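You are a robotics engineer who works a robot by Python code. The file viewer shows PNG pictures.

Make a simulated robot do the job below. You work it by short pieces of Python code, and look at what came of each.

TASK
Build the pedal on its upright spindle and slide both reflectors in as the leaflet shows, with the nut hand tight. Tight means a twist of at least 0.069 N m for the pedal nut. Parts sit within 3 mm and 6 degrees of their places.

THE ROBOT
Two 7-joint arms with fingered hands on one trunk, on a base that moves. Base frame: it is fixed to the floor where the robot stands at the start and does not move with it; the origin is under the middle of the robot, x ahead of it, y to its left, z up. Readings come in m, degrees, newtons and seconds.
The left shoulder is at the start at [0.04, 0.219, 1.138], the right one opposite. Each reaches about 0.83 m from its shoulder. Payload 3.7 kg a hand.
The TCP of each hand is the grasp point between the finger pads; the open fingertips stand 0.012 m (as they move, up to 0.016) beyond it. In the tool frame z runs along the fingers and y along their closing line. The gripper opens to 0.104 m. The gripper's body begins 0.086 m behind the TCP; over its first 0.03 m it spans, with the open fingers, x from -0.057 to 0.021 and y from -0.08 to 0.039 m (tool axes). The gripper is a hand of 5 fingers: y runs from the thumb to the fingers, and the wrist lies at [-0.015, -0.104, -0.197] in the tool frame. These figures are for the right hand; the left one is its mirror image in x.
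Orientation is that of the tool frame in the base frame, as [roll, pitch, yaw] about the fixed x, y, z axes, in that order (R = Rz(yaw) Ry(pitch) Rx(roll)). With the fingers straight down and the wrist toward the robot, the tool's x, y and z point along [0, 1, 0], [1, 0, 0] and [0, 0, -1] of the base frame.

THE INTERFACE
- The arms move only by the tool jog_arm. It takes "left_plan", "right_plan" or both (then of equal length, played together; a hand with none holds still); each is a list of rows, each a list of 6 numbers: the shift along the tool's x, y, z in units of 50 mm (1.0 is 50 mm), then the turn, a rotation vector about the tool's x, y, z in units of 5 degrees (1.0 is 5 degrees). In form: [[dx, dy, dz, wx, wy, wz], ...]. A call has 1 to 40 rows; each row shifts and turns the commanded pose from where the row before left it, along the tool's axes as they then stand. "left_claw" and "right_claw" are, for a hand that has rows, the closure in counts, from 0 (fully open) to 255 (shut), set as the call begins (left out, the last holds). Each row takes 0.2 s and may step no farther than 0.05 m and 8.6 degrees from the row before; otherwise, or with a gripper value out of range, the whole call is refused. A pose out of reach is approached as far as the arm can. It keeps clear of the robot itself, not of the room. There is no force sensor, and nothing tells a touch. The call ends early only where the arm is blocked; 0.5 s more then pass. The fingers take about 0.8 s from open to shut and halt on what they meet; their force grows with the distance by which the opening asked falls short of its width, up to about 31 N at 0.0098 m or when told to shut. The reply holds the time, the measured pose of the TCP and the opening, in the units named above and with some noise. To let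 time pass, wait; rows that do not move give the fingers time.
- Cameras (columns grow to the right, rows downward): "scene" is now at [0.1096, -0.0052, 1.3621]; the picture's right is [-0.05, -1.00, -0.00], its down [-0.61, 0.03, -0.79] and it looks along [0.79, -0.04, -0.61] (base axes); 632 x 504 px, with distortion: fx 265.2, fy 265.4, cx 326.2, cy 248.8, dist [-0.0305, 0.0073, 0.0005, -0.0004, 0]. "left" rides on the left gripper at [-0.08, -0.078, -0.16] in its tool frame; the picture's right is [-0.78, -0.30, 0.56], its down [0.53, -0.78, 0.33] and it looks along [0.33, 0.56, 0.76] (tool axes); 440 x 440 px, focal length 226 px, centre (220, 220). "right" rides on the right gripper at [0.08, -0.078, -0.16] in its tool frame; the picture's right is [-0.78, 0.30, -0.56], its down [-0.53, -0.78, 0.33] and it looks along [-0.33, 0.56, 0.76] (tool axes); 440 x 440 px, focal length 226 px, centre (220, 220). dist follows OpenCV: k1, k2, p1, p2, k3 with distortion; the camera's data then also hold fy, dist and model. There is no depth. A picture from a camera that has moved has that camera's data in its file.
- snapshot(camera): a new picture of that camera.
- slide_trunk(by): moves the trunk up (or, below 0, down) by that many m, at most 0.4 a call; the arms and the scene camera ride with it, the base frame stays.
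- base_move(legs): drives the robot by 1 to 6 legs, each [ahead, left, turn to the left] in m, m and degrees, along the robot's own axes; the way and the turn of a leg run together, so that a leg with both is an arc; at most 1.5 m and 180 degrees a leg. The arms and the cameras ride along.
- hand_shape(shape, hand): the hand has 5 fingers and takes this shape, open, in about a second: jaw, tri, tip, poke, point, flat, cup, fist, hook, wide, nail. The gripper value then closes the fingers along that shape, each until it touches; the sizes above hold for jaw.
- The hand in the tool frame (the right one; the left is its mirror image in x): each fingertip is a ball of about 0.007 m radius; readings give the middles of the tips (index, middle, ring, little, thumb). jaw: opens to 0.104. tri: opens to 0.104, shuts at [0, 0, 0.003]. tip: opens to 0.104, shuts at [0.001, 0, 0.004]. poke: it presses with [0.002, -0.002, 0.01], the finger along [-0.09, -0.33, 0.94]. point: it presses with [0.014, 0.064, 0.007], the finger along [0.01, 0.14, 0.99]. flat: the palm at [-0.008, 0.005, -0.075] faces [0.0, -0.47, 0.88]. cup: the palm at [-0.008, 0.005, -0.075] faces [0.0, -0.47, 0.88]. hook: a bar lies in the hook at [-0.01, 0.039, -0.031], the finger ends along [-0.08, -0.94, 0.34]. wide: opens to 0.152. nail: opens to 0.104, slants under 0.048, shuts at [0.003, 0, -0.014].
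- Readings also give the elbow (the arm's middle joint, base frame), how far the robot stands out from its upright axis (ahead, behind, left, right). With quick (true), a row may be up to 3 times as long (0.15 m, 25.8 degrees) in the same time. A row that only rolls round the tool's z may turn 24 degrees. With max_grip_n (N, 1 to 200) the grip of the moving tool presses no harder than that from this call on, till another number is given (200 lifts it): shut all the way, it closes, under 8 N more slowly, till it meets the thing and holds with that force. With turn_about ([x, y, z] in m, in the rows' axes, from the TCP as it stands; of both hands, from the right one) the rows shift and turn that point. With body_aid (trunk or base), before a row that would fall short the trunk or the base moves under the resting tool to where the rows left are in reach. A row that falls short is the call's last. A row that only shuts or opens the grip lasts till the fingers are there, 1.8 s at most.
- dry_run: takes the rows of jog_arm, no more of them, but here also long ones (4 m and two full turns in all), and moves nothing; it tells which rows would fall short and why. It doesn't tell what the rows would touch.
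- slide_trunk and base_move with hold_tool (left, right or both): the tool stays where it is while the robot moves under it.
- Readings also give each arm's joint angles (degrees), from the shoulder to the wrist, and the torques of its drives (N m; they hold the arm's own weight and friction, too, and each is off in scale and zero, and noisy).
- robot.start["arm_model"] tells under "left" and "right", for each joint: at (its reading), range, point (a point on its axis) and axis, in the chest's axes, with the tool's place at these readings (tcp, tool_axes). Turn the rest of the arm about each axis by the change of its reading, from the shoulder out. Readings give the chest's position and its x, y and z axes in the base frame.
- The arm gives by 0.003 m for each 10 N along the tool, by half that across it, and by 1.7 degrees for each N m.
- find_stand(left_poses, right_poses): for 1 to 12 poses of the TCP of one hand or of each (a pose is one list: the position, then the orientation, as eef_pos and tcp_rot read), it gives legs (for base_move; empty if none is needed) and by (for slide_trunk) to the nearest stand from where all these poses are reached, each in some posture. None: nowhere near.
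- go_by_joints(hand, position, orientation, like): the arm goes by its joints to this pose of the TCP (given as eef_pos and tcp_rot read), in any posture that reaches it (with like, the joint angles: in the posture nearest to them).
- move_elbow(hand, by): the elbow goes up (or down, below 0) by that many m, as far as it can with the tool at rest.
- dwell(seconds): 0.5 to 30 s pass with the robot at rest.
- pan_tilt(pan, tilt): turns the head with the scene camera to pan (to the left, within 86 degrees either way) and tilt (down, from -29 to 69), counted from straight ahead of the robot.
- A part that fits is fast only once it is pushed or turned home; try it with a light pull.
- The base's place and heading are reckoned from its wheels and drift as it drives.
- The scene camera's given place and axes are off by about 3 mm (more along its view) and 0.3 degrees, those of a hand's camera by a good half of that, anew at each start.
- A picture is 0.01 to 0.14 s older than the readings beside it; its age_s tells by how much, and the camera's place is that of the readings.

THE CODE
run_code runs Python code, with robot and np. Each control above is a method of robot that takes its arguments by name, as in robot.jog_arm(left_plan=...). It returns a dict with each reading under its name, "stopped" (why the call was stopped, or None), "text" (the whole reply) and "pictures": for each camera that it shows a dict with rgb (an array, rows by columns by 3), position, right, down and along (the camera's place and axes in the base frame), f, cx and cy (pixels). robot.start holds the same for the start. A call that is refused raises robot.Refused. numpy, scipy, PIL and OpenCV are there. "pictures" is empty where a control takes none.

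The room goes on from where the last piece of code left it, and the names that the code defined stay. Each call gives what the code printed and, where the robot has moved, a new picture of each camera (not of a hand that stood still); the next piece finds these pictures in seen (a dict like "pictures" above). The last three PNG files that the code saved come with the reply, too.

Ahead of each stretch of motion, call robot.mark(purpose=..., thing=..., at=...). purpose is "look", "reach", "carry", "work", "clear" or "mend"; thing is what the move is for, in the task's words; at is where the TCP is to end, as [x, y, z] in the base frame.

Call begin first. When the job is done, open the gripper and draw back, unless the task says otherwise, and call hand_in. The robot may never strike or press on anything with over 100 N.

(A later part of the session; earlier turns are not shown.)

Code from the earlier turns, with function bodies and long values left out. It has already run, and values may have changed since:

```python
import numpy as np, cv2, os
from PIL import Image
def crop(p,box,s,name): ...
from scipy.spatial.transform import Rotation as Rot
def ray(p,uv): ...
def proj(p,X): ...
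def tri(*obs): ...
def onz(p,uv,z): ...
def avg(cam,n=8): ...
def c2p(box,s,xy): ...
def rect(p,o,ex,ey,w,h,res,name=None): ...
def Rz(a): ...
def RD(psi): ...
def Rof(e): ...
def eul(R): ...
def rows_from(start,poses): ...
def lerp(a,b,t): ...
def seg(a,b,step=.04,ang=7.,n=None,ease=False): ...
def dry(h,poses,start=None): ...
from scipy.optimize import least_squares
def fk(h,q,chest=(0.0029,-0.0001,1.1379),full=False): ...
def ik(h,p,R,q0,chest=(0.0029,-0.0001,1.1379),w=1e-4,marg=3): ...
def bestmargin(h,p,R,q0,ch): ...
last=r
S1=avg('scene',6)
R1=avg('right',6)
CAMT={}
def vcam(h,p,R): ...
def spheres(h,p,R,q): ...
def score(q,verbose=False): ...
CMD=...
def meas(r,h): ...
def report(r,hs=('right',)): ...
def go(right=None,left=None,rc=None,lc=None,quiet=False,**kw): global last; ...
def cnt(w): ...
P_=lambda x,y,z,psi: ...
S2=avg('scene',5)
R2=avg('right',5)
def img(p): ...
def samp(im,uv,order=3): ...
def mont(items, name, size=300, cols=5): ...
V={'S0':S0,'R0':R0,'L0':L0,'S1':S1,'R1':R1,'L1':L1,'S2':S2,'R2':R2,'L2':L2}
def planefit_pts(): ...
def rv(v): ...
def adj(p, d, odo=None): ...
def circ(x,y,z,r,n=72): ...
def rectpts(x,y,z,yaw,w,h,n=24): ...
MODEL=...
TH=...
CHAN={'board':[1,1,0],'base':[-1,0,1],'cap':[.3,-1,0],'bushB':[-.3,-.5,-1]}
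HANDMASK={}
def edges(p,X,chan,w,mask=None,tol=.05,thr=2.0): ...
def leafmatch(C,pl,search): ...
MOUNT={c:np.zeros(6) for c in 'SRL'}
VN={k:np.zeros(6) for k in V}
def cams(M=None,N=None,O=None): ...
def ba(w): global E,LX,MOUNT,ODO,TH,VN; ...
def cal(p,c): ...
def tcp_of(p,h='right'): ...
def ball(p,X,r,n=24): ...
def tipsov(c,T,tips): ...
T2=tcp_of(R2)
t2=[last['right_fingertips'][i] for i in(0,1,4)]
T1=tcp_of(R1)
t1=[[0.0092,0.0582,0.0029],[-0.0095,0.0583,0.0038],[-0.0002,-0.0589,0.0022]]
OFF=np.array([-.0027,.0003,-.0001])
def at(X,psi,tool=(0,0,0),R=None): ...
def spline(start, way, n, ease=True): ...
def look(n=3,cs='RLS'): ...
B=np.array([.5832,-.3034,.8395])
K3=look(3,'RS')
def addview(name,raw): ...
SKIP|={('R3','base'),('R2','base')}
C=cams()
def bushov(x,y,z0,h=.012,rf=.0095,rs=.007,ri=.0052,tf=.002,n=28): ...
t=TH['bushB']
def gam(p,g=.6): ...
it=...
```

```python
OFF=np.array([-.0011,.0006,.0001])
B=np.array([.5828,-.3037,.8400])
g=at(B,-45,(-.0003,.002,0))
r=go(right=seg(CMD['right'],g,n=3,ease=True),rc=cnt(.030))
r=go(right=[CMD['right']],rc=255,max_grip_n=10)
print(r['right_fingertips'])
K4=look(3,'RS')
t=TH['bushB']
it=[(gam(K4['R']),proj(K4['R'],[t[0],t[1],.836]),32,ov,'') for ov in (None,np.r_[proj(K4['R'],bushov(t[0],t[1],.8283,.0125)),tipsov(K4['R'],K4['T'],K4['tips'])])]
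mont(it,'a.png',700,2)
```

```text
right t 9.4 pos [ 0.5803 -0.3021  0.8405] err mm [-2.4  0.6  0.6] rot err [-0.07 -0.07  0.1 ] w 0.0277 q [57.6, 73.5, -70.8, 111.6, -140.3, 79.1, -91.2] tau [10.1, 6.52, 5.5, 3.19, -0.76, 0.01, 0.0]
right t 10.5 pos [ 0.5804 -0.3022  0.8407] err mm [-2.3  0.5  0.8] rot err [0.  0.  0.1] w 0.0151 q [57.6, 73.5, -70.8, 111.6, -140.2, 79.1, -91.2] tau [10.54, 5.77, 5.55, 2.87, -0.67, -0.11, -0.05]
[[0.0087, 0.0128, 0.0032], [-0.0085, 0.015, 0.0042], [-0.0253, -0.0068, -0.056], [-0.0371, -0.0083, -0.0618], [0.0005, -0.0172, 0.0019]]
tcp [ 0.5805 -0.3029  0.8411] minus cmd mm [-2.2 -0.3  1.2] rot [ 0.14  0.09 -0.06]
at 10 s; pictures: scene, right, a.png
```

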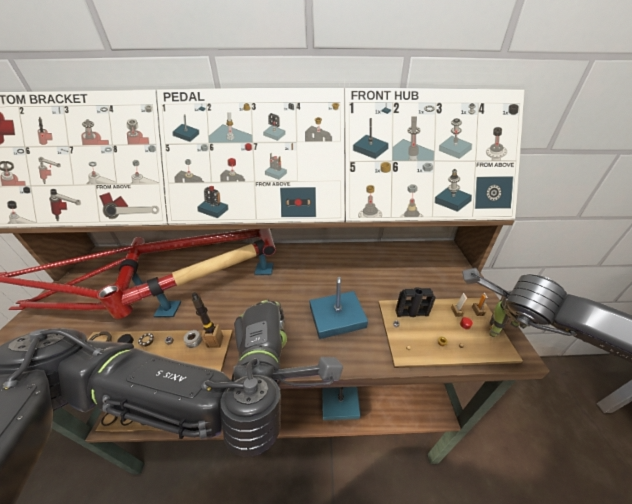

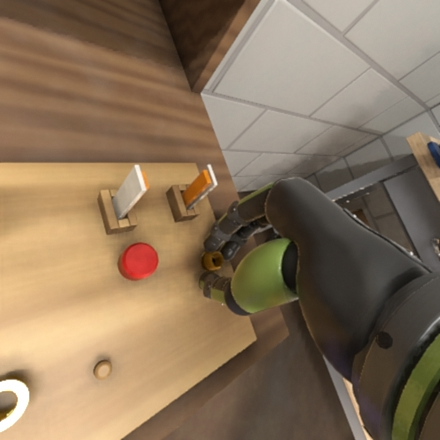

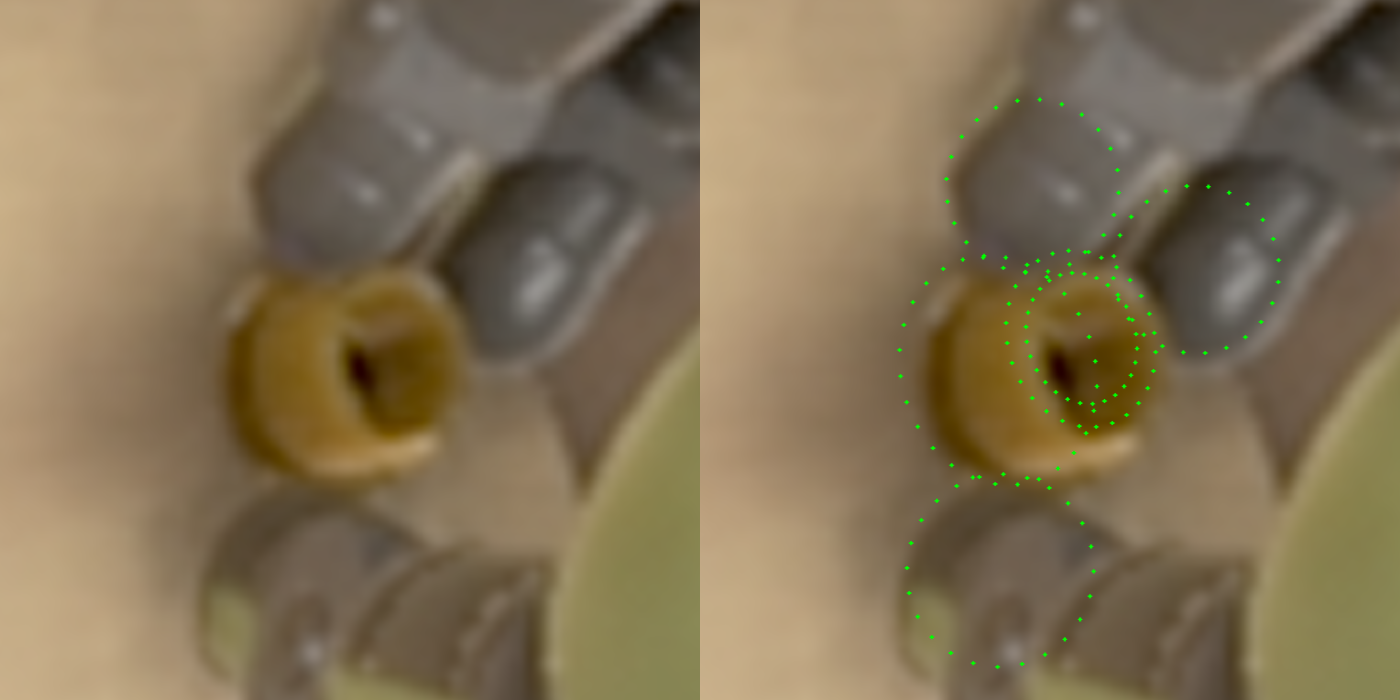

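```python
def refine(p,c,ms,ws=(2.5,1.5),extra=None):
    d=np.zeros(6);base=p
    for w in ws:
        q=adj(base,d);EE=[]
        for m in ms:
            X=MODEL[m](TH[m]);e=edges(q,X,CHAN[m],w,HANDMASK.get(c) if extra is None else extra)
            if len(e): EE.append((X[e[:,0].astype(int)],e))
        def f(d):
            q=adj(base,d);v=np.concatenate([((proj(q,X)-e[:,1:3])*e[:,3:5]).sum(1) for X,e in EE])
            return np.r_[.6*np.sign(v)*np.sqrt(np.log1p((v/.4)**2)),d/np.r_[[.0006]*3,[.0012]*3]]
        d=least_squares(f,d,x_scale=1e-3).x
    print('refine',c,(d[:3]*1000).round(2),np.degrees(d[3:]).round(2),sum(len(e) for X,e in EE))
    return adj(base,d)
R3c=C['R3'];R4c=refine(cal(K4['Rraw'],'R'),'R',['board','cap'])
# top-down rectified views at the bush's top and flange heights
ims=[]
for z in (.8405,.830):
    row=[]
    for c in (C['R2'],R3c,R4c):
        im=rect(gam(c),np.array([.5828+.025,-.3037+.025,z]),np.array([0,-1.,0]),np.array([-1.,0,0]),.05,.05,.0001).copy()
        for rr in (52,75,95): cv2.circle(im,(250,250),rr,(0,255,0),1)
        row.append(im)
    ims.append(np.hstack(row))
Image.fromarray(np.vstack(ims)).save('a.png')
mont([(gam(K4['S']),proj(K4['S'],B),20,None,'')],'b.png',700,1)
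```

```text
refine R [-1.12 -0.08 -0.23] [ 0.   -0.04  0.  ] 66
at 10 s; pictures: a.png, b.png
```

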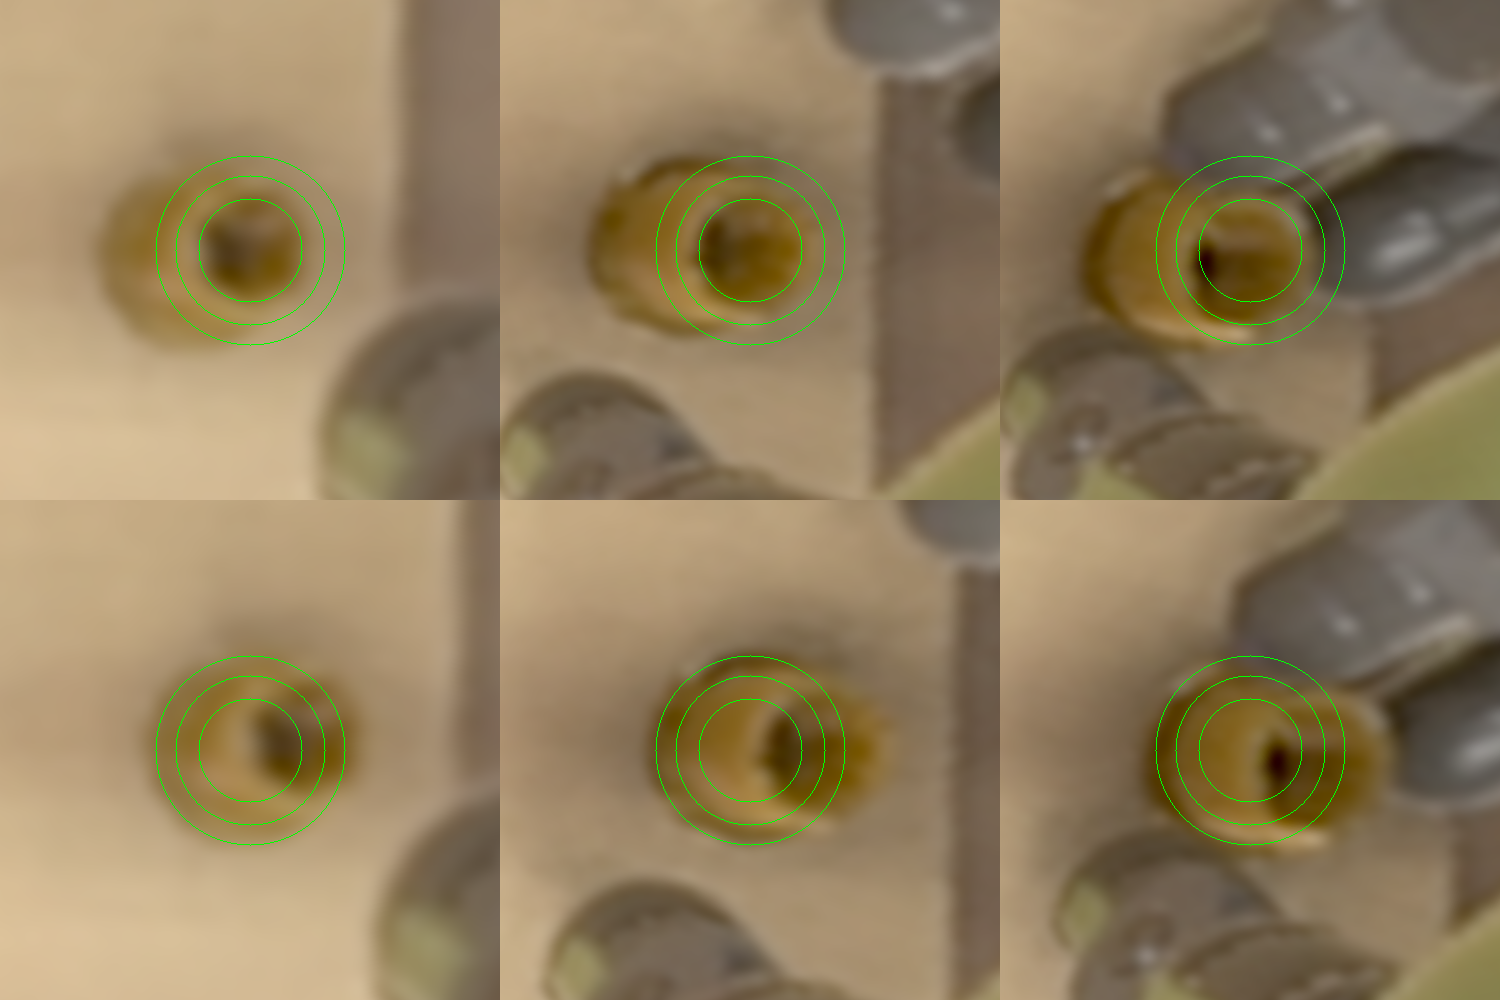

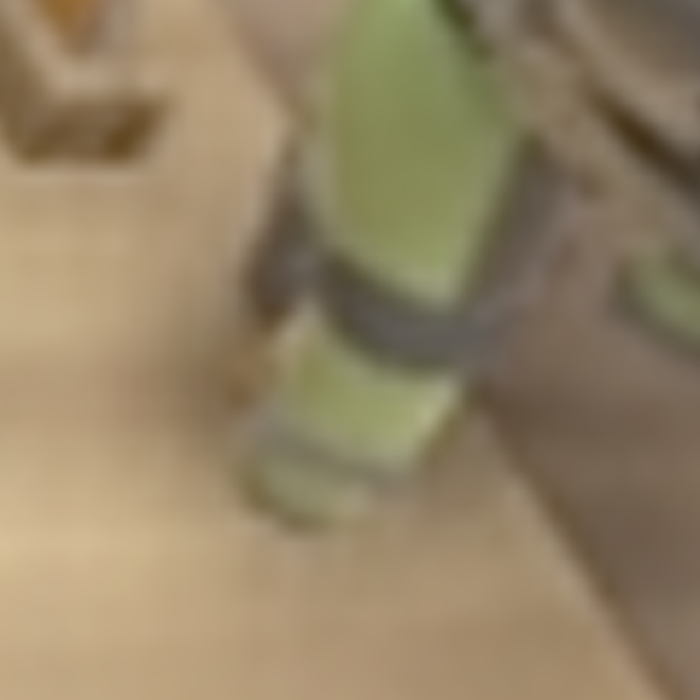

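```python
robot.mark(purpose='carry',thing='lower bush',at=[.644,.065,.975])
p,R=CMD['right']
r=go(right=[(p+[0,0,z],R) for z in (.004,.011,.02,.03)])
print(r['right_fingertips'])
K5=look(3,'R')
it=[(gam(k['R']),(215,260),32,None,'') for k in (K4,K5)]
mont(it,'a.png',700,2)
```

```text
right t 11.8 pos [ 0.5809 -0.301   0.8704] err mm [-1.8  1.7  0.5] rot err [0.  0.  0.1] w 0.0076 q [60.3, 74.6, -68.7, 113.3, -137.1, 82.4, -93.6] tau [10.65, 5.75, 6.0, 2.72, -0.79, -0.17, -0.09]
[[0.0091, 0.0074, 0.0042], [-0.0089, 0.0102, 0.0039], [-0.0252, -0.0073, -0.0619], [-0.0356, -0.0078, -0.0674], [-0.0002, -0.0129, 0.0027]]
tcp [ 0.5794 -0.3022  0.8722] minus cmd mm [-3.3  0.5  2.3] rot [0.02 0.12 0.02]
at 12 s; pictures: scene, right, a.png
```

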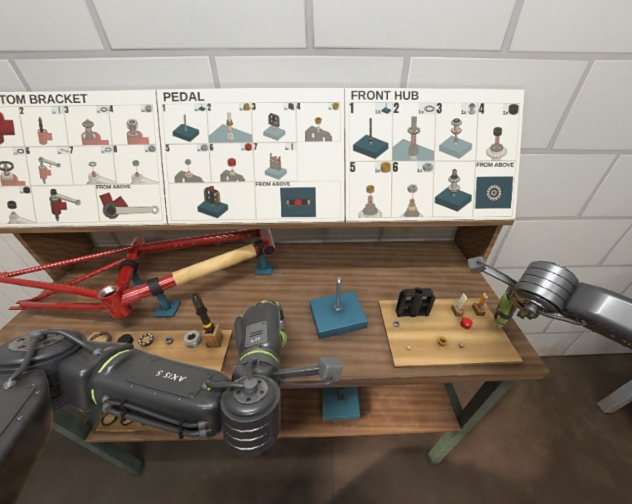

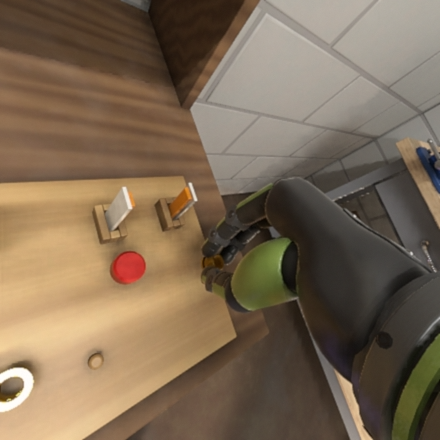

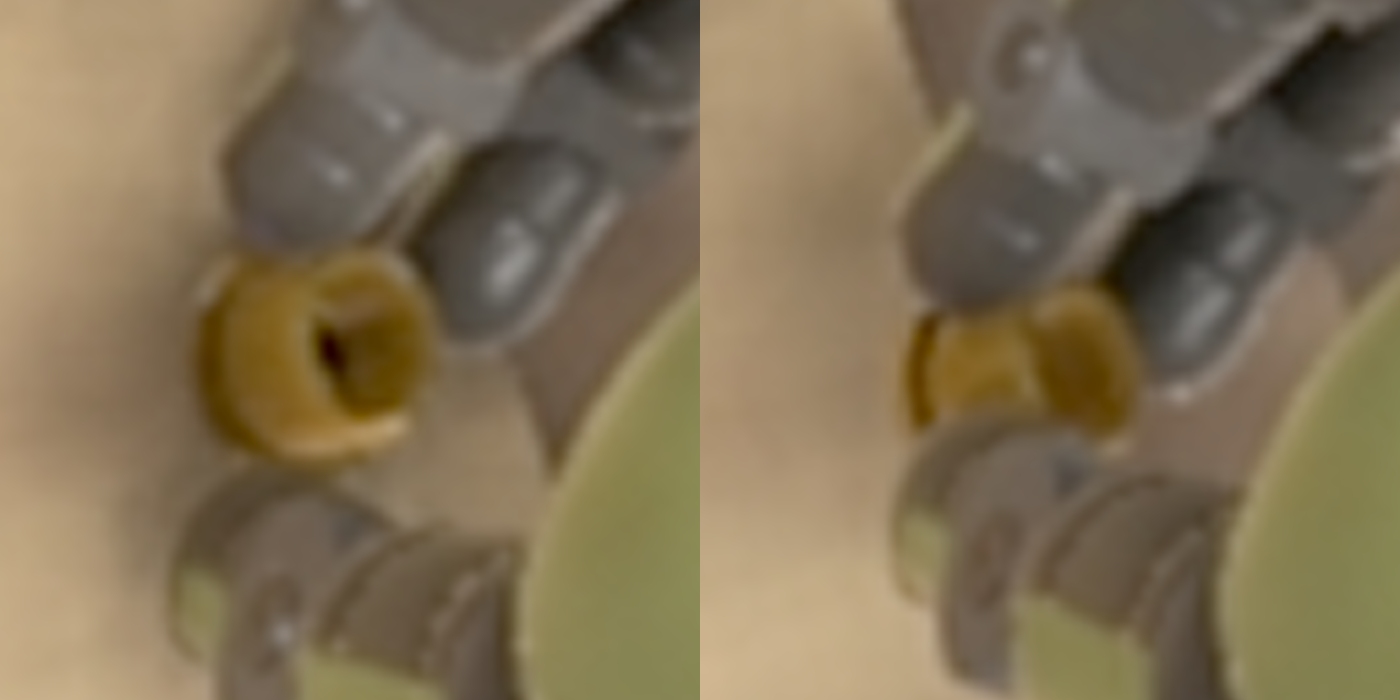

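```python
C=cams()
print(tri((C['L2'],c2p((295,110),7,(364,108))),(C['L0'],c2p((280,130),8,(347,468))),(C['S1'],c2p((295,265),6,(266,79))),(C['S0'],c2p((250,230),7,(265,118)))))
print(tri((C['L2'],c2p((295,110),7,(530,716))),(C['L0'],c2p((280,130),8,(424,634))),(C['S1'],c2p((295,265),6,(259,257)))))
SP=np.array([.6442,.0651])
def spov(sp,zt=.9535,zs=.9435,zc=.858): return np.r_[circ(*sp,zt,.004,12),circ(*sp,zs,.005,12),circ(*sp,zc,.009,16),np.concatenate([circ(*sp,z,.005,12) for z in(.88,.9,.92)])]
it=[(gam(C[k]),proj(C[k],[*SP,.905]),hw,proj(C[k],spov(SP)),k) for k,hw in(('L2',60),('L0',22),('S2',22))]
mont(it,'a.png',800,3)
```

```text
(array([0.645 , 0.065 , 0.9561]), [0.0, 0.4, 0.5, 0.2])
(array([0.6414, 0.0656, 0.8633]), [0.7, 0.7, 1.1])
at 12 s; pictures: none, as the robot has not moved
```

View /workdir/runs/start0/a.png

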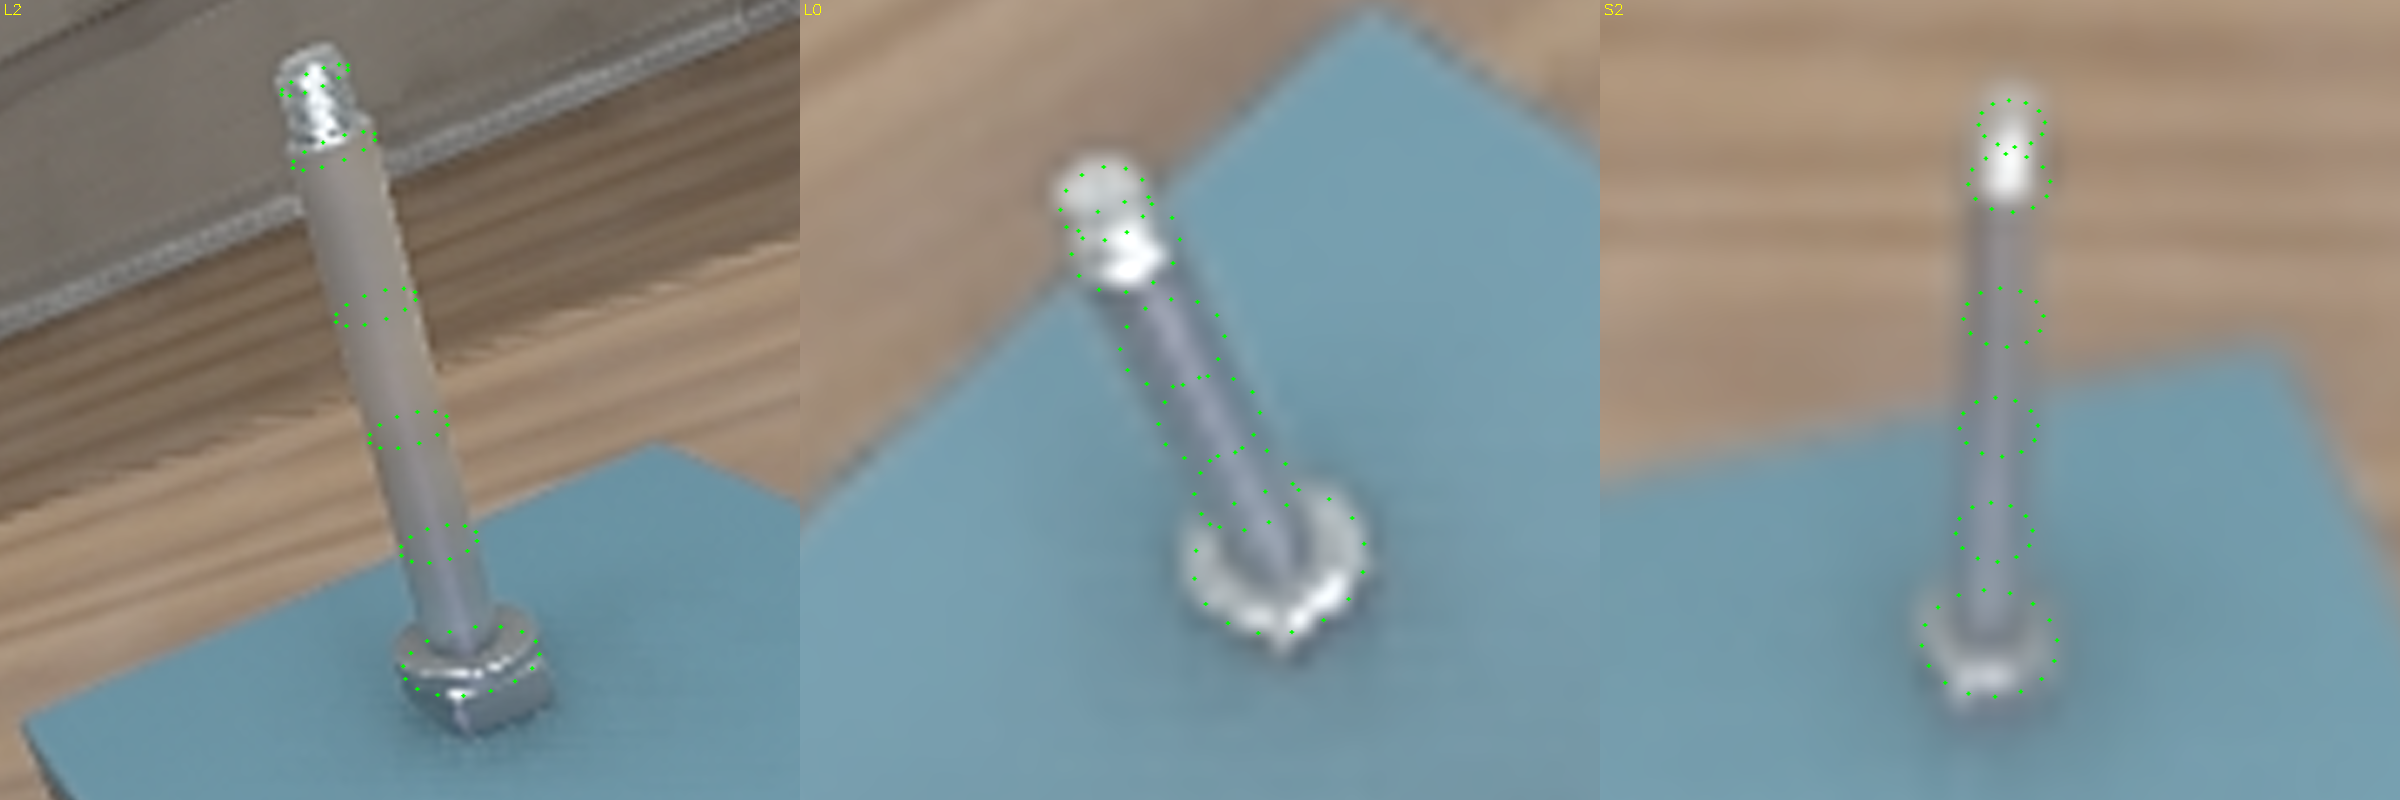

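```python
SP=np.array([.6443,.0653]);ZT=.956;ZS=.9457;ZC=.8615
OFF=np.array([-.002,.0008,.0007])
r=go(right=spline(CMD['right'],[at([.585,-.29,.94],-45),at([.61,-.14,.99],-45),at([.64,.04,.995],-45),at([*SP,.982],-45)],15))
K6=look(3,'RLS')
def tipsov2(c,K): return tipsov(c,K['T'],K['tips'])
it=[(gam(K6[c]),proj(K6[c],[*SP,.97]),hw,ov,c) for c,hw in(('R',32),('L',36)) for ov in (None,np.r_[tipsov2(K6[c],K6),proj(K6[c],spov(SP,ZT,ZS,ZC))])]
mont(it,'a.png',700,2)
```

```text
right t 16.0 pos [0.6454 0.063  0.9829] err mm [-0.9 -1.5  1.6] rot err [-0.14 -0.    0.1 ] w 0.0002 q [104.4, 12.6, -100.5, 89.8, -108.2, 101.6, -61.3] tau [18.0, 1.26, 5.54, 0.58, -0.75, 0.28, -0.06]
tcp [0.6448 0.0627 0.9823] minus cmd mm [-1.5 -1.8  1. ] rot [ 0.07  0.11 -0.02]
at 16 s; pictures: scene, right, a.png
```

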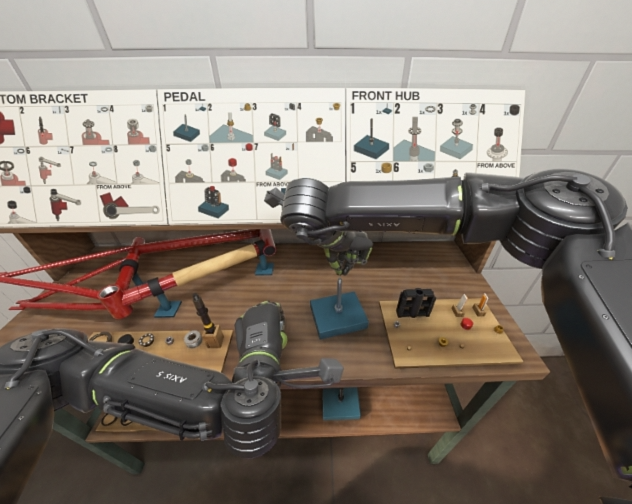

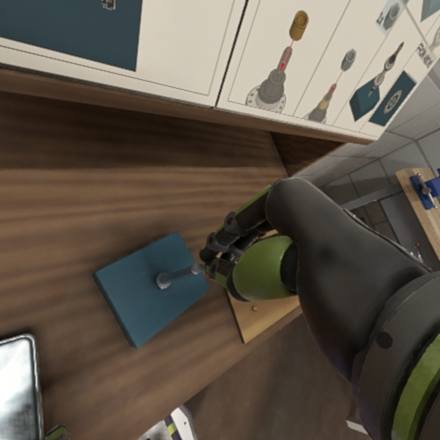

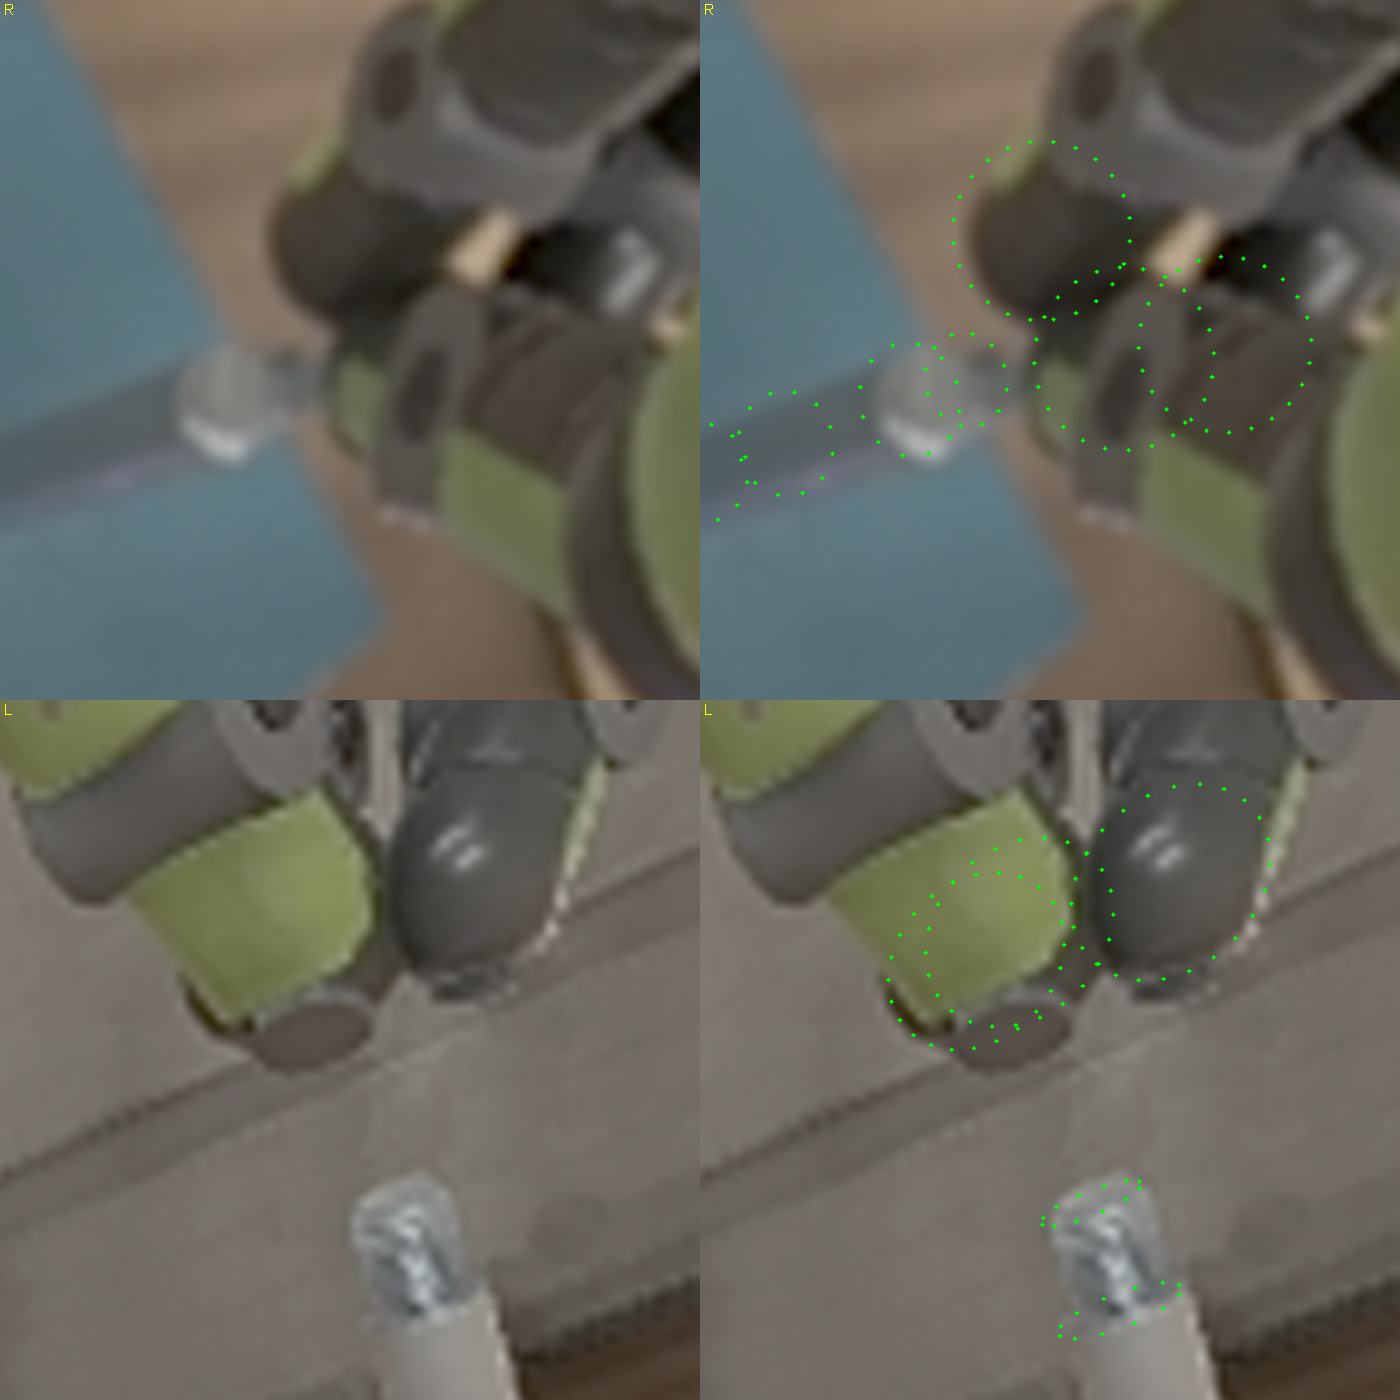

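```python
S6=cal(avg('scene',8),'S');S6=refine(S6,'S',['board','base','cap'])
it=[(gam(c),proj(c,B),hw,None,'') for c,hw in((C['S2'],16),(S6,16),(C['S2'],60),(S6,60))]
mont(it,'a.png',700,2)
crop(gam(K6['L']),(250,0,440,200),6,'b.png')
print(last['right_fingertips'])
```

```text
refine S [-0.09 -0.08 -0.25] [ 0.   -0.01 -0.01] 175
[[0.0094, 0.0026, 0.0043], [-0.0088, 0.0019, 0.0032], [-0.0252, -0.0046, -0.0648], [-0.0371, -0.0061, -0.0688], [0.0001, -0.0044, 0.0017]]
at 16 s; pictures: a.png, b.png
```

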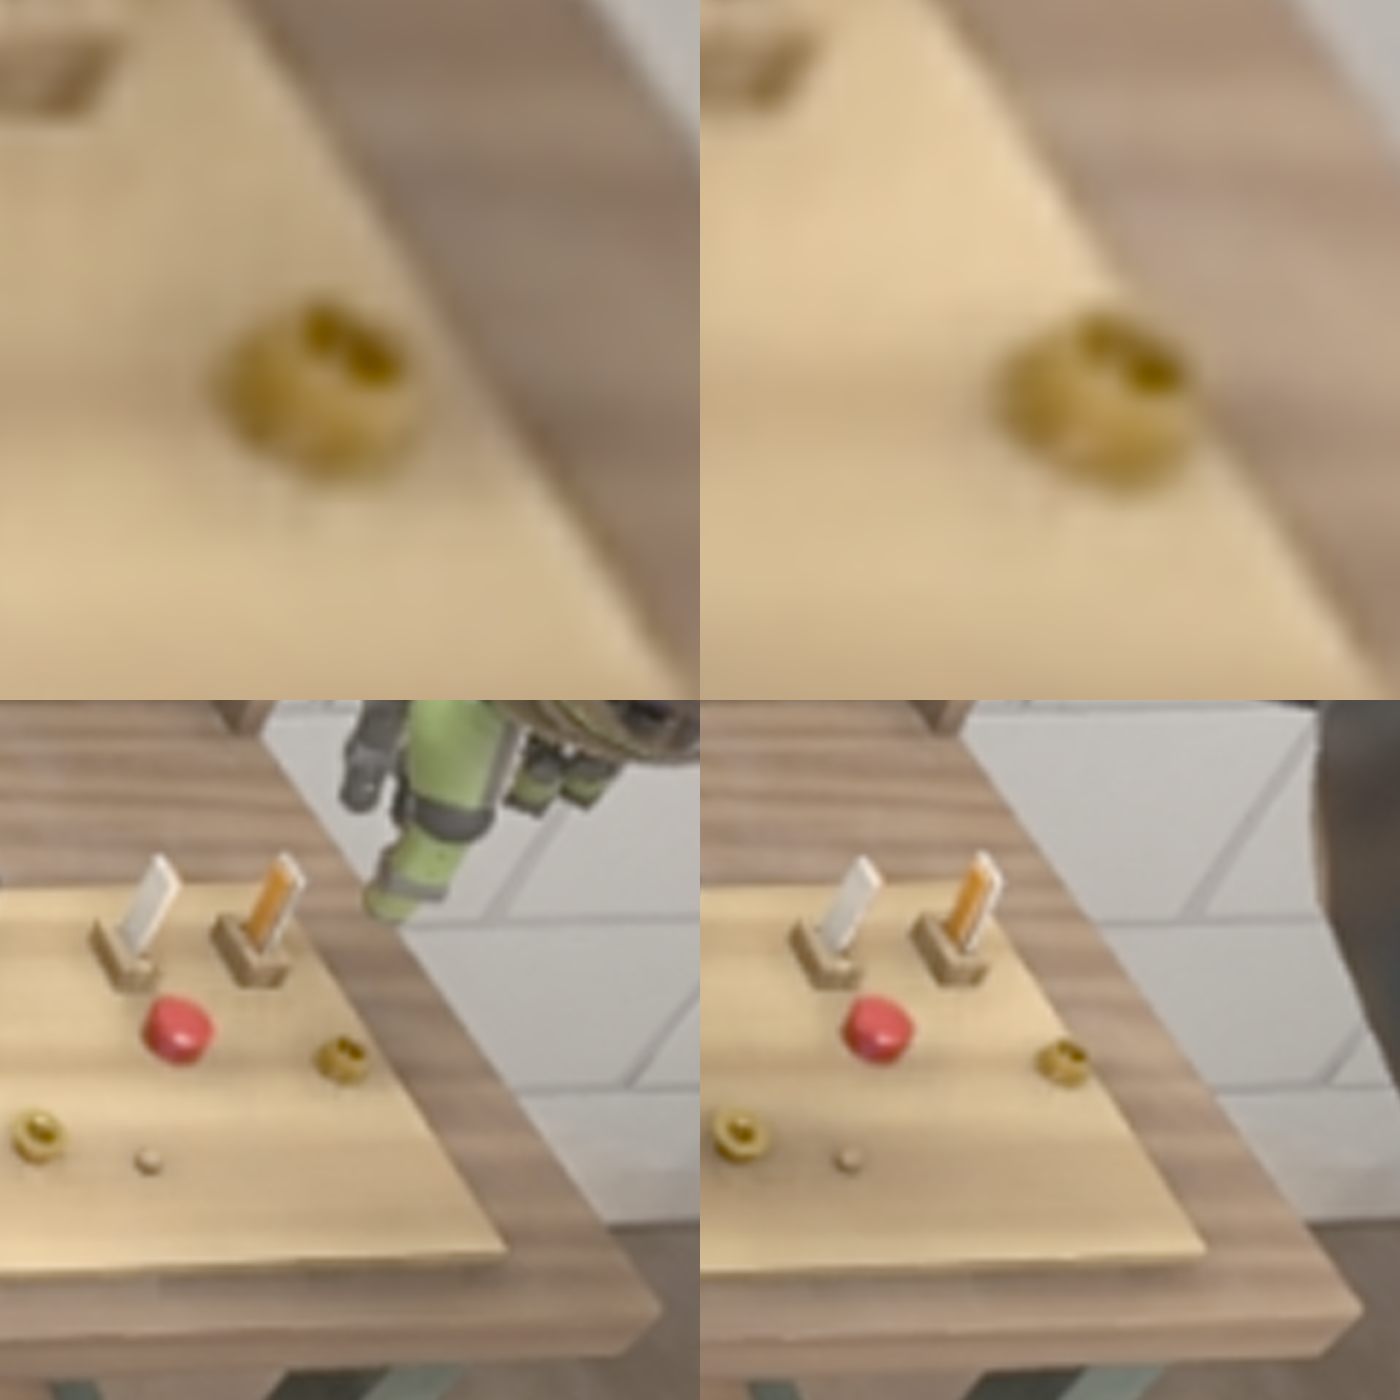

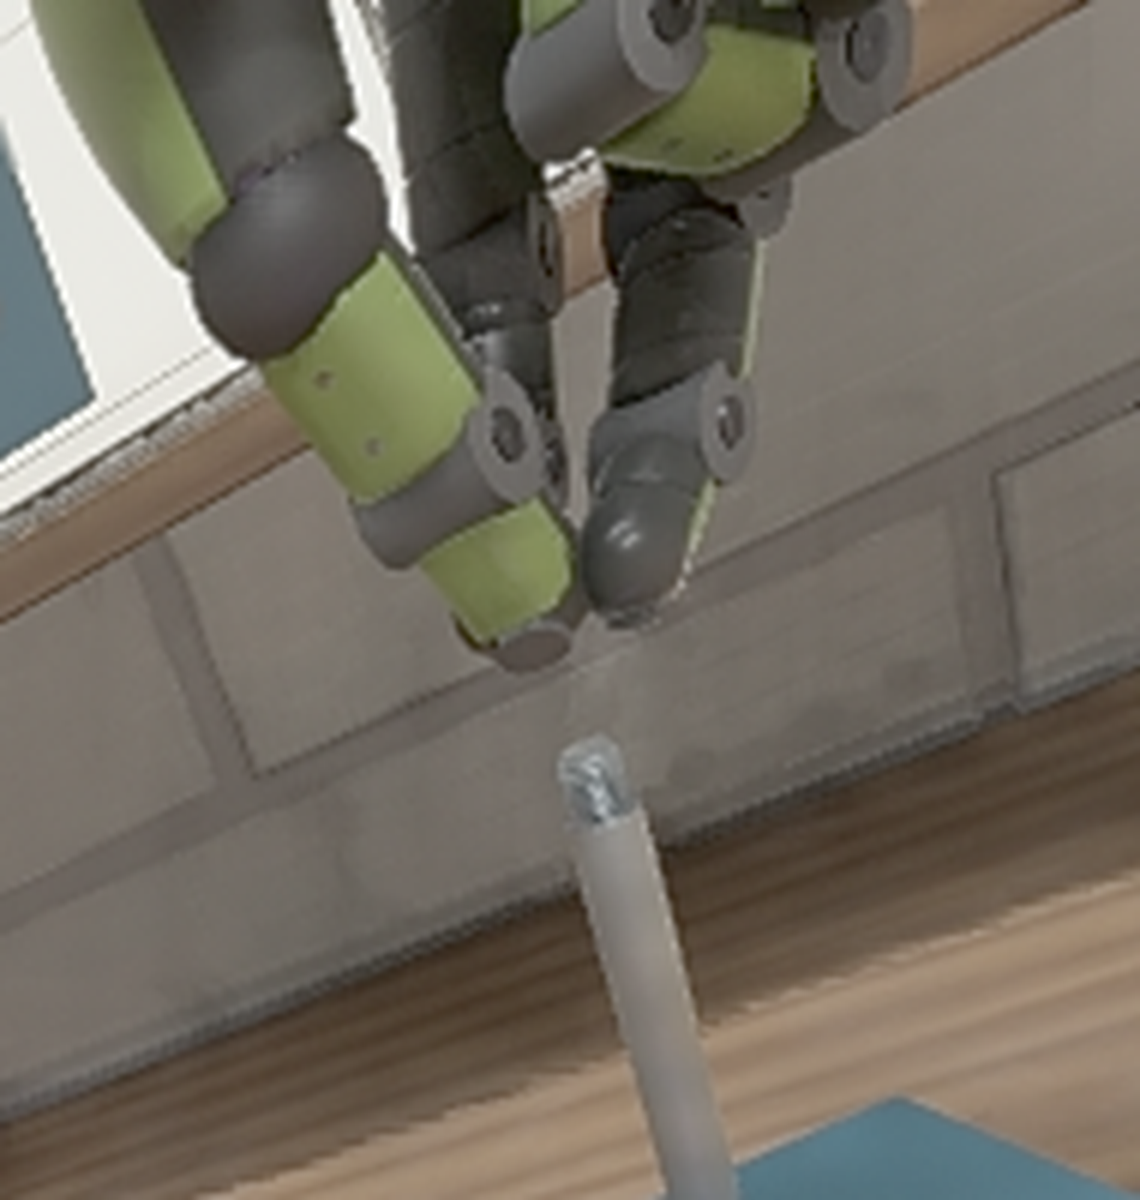

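```python
robot.mark(purpose='mend',thing='lower bush',at=[.582,-.312,.83])
r=robot.hand_shape(shape='nail',hand='right');last=r;print(r['right_fingertips'],r['right_gripper_width'])
g=at([.635,.035,.982],-55)
r=go(right=seg(CMD['right'],g,n=4,ease=True),rc=cnt(.029))
print(r['right_fingertips'])
K7=look(3,'RL')
K7['tips']=[K7['tips'][0],K7['tips'][2]]
ctr=K7['T'][0]+K7['T'][1]@np.mean(K7['tips'],0)
it=[(gam(K7[c]),proj(K7[c],ctr),hw,ov,c) for c,hw in(('R',45),('L',50)) for ov in (None,tipsov2(K7[c],K7))]
mont(it,'a.png',700,2)
```

```text
[[0.0024, 0.0536, 0.0045], [-0.0086, -0.0039, -0.0468], [-0.0249, -0.0071, -0.0566], [-0.0357, -0.0083, -0.0633], [-0.0001, -0.0537, 0.0033]] 0.0958
right t 18.4 pos [0.6363 0.0351 0.9814] err mm [-0.7  0.9  0.1] rot err [-0.  -0.   0.1] w 0.0401 q [108.0, 14.2, -105.7, 91.1, -101.8, 102.0, -52.5] tau [17.33, 0.1, 5.36, 0.15, -0.62, 0.46, -0.09]
[[0.0012, 0.0268, -0.0131], [-0.0092, -0.004, -0.0469], [-0.0248, -0.0067, -0.0561], [-0.0355, -0.0081, -0.061], [0.0023, -0.025, -0.0144]]
tcp [0.636  0.0344 0.9802] minus cmd mm [-1.   0.2 -1.1] rot [0.12 0.1  0.09]
at 19 s; pictures: scene, right, a.png
```

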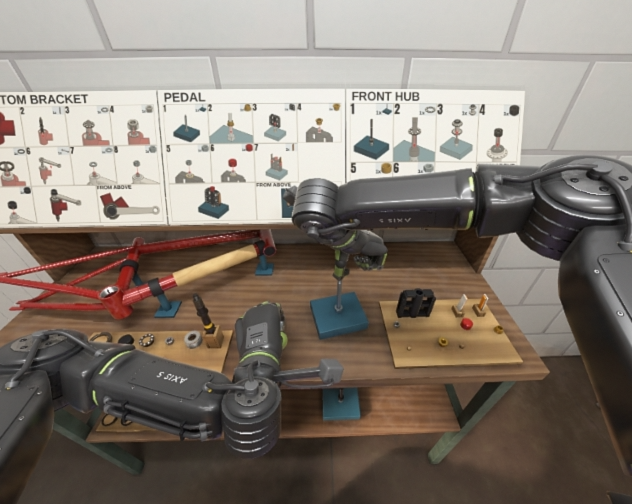

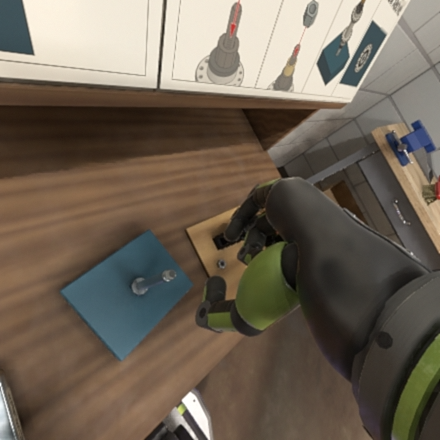

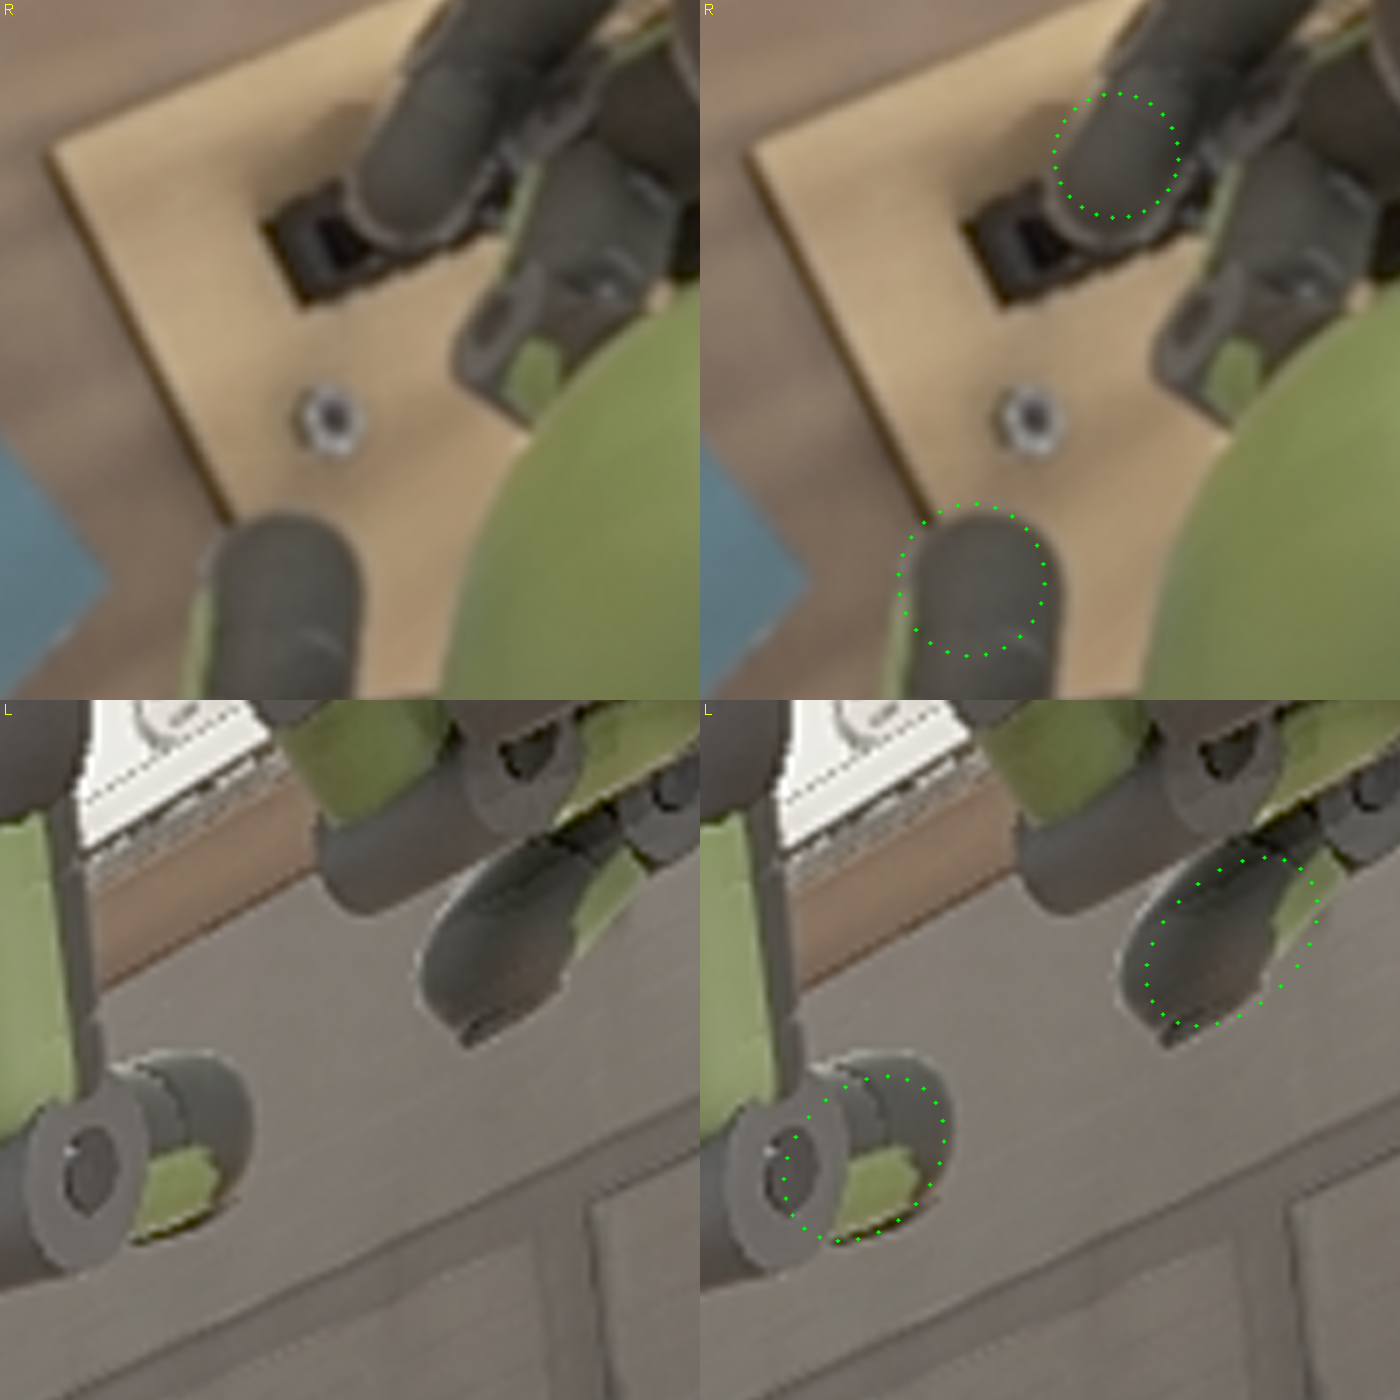

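```python
R7=refine(cal(K7['Rraw'],'R'),'R',['base','board']);L7=refine(cal(K7['Lraw'],'L'),'L',['base'])
def true_tcp(c):
    # tool pose from a refined right camera
    d=MOUNT['R'];Rc=np.stack([c['right'],c['down'],c['along']],1)@rv(d[3:]).T
    return tcp_of(dict(position=c['position']-Rc@d[:3],right=Rc[:,0],down=Rc[:,1],along=Rc[:,2]))
T7=true_tcp(R7);print(T7[0],(T7[0]-CMD['right'][0])*1000)
def toolview(c,T,name=None,x=0.,half=.04,zc=-.015,res=.0001,g=.55):
    # picture laid on the tool's y-z plane, with a 5 mm grid
    im=rect(gam(c,g),T[0]+T[1]@[x,-half,zc-half*.6],T[1][:,1],T[1][:,2],2*half,1.2*half,res).copy()
    for y in np.arange(-half,half,.005):
        for z in np.arange(np.ceil((zc-half*.6)/.005)*.005,zc+half*.6,.005):
            cv2.circle(im,(int(round((y+half)/res)),int(round((z-zc+half*.6)/res))),3 if abs(y)<1e-6 or abs(z)<1e-6 else 1,(0,255,0),-1)
    return im
Image.fromarray(toolview(L7,T7,x=.002,half=.05,res=.00007)).save('a.png')
mont([(gam(R7,.5),proj(R7,T7[0]+T7[1]@np.array(t)),16,None,'') for t in K7['tips']],'b.png',600,2)
def fitmodel(m,t0,cs,free,ws=(2.5,1.5),chan=None,masks=None,fn=None):
    t=np.array(t0,float);fn=fn or MODEL[m]
    for w in ws:
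        EE=[(c,edges(c,fn(t),chan or CHAN[m],w,None if masks is None else masks[i])) for i,c in enumerate(cs)]
        def f(x):
            u=t.copy();u[free]=x;X=fn(u);v=np.concatenate([((proj(c,X[e[:,0].astype(int)])-e[:,1:3])*e[:,3:5]).sum(1) for c,e in EE if len(e)])
            return np.sign(v)*np.sqrt(np.log1p((v/.4)**2))
        s=least_squares(f,t[free],x_scale=1e-3);t[free]=s.x
    return t
t=TH['bushB'].copy();print(fitmodel('bushB',t,[C['S2']],[0,1]));t[:2]=[.581,-.312]
print(fitmodel('bushB',t,[S6],[0,1]))
```

```text
refine R [-0.29 -0.42  0.02] [ 0.03 -0.01  0.02] 66
refine L [0.1  0.12 0.29] [-0.01 -0.01  0.  ] 40
[0.6366 0.0344 0.9802] [-0.369   0.2489 -1.1326]
[ 0.5827 -0.3035  0.8399  0.0059  0.8282  0.0094]
[ 0.5811 -0.3117  0.8399  0.0059  0.8282  0.0094]
at 19 s; pictures: a.png, b.png
```

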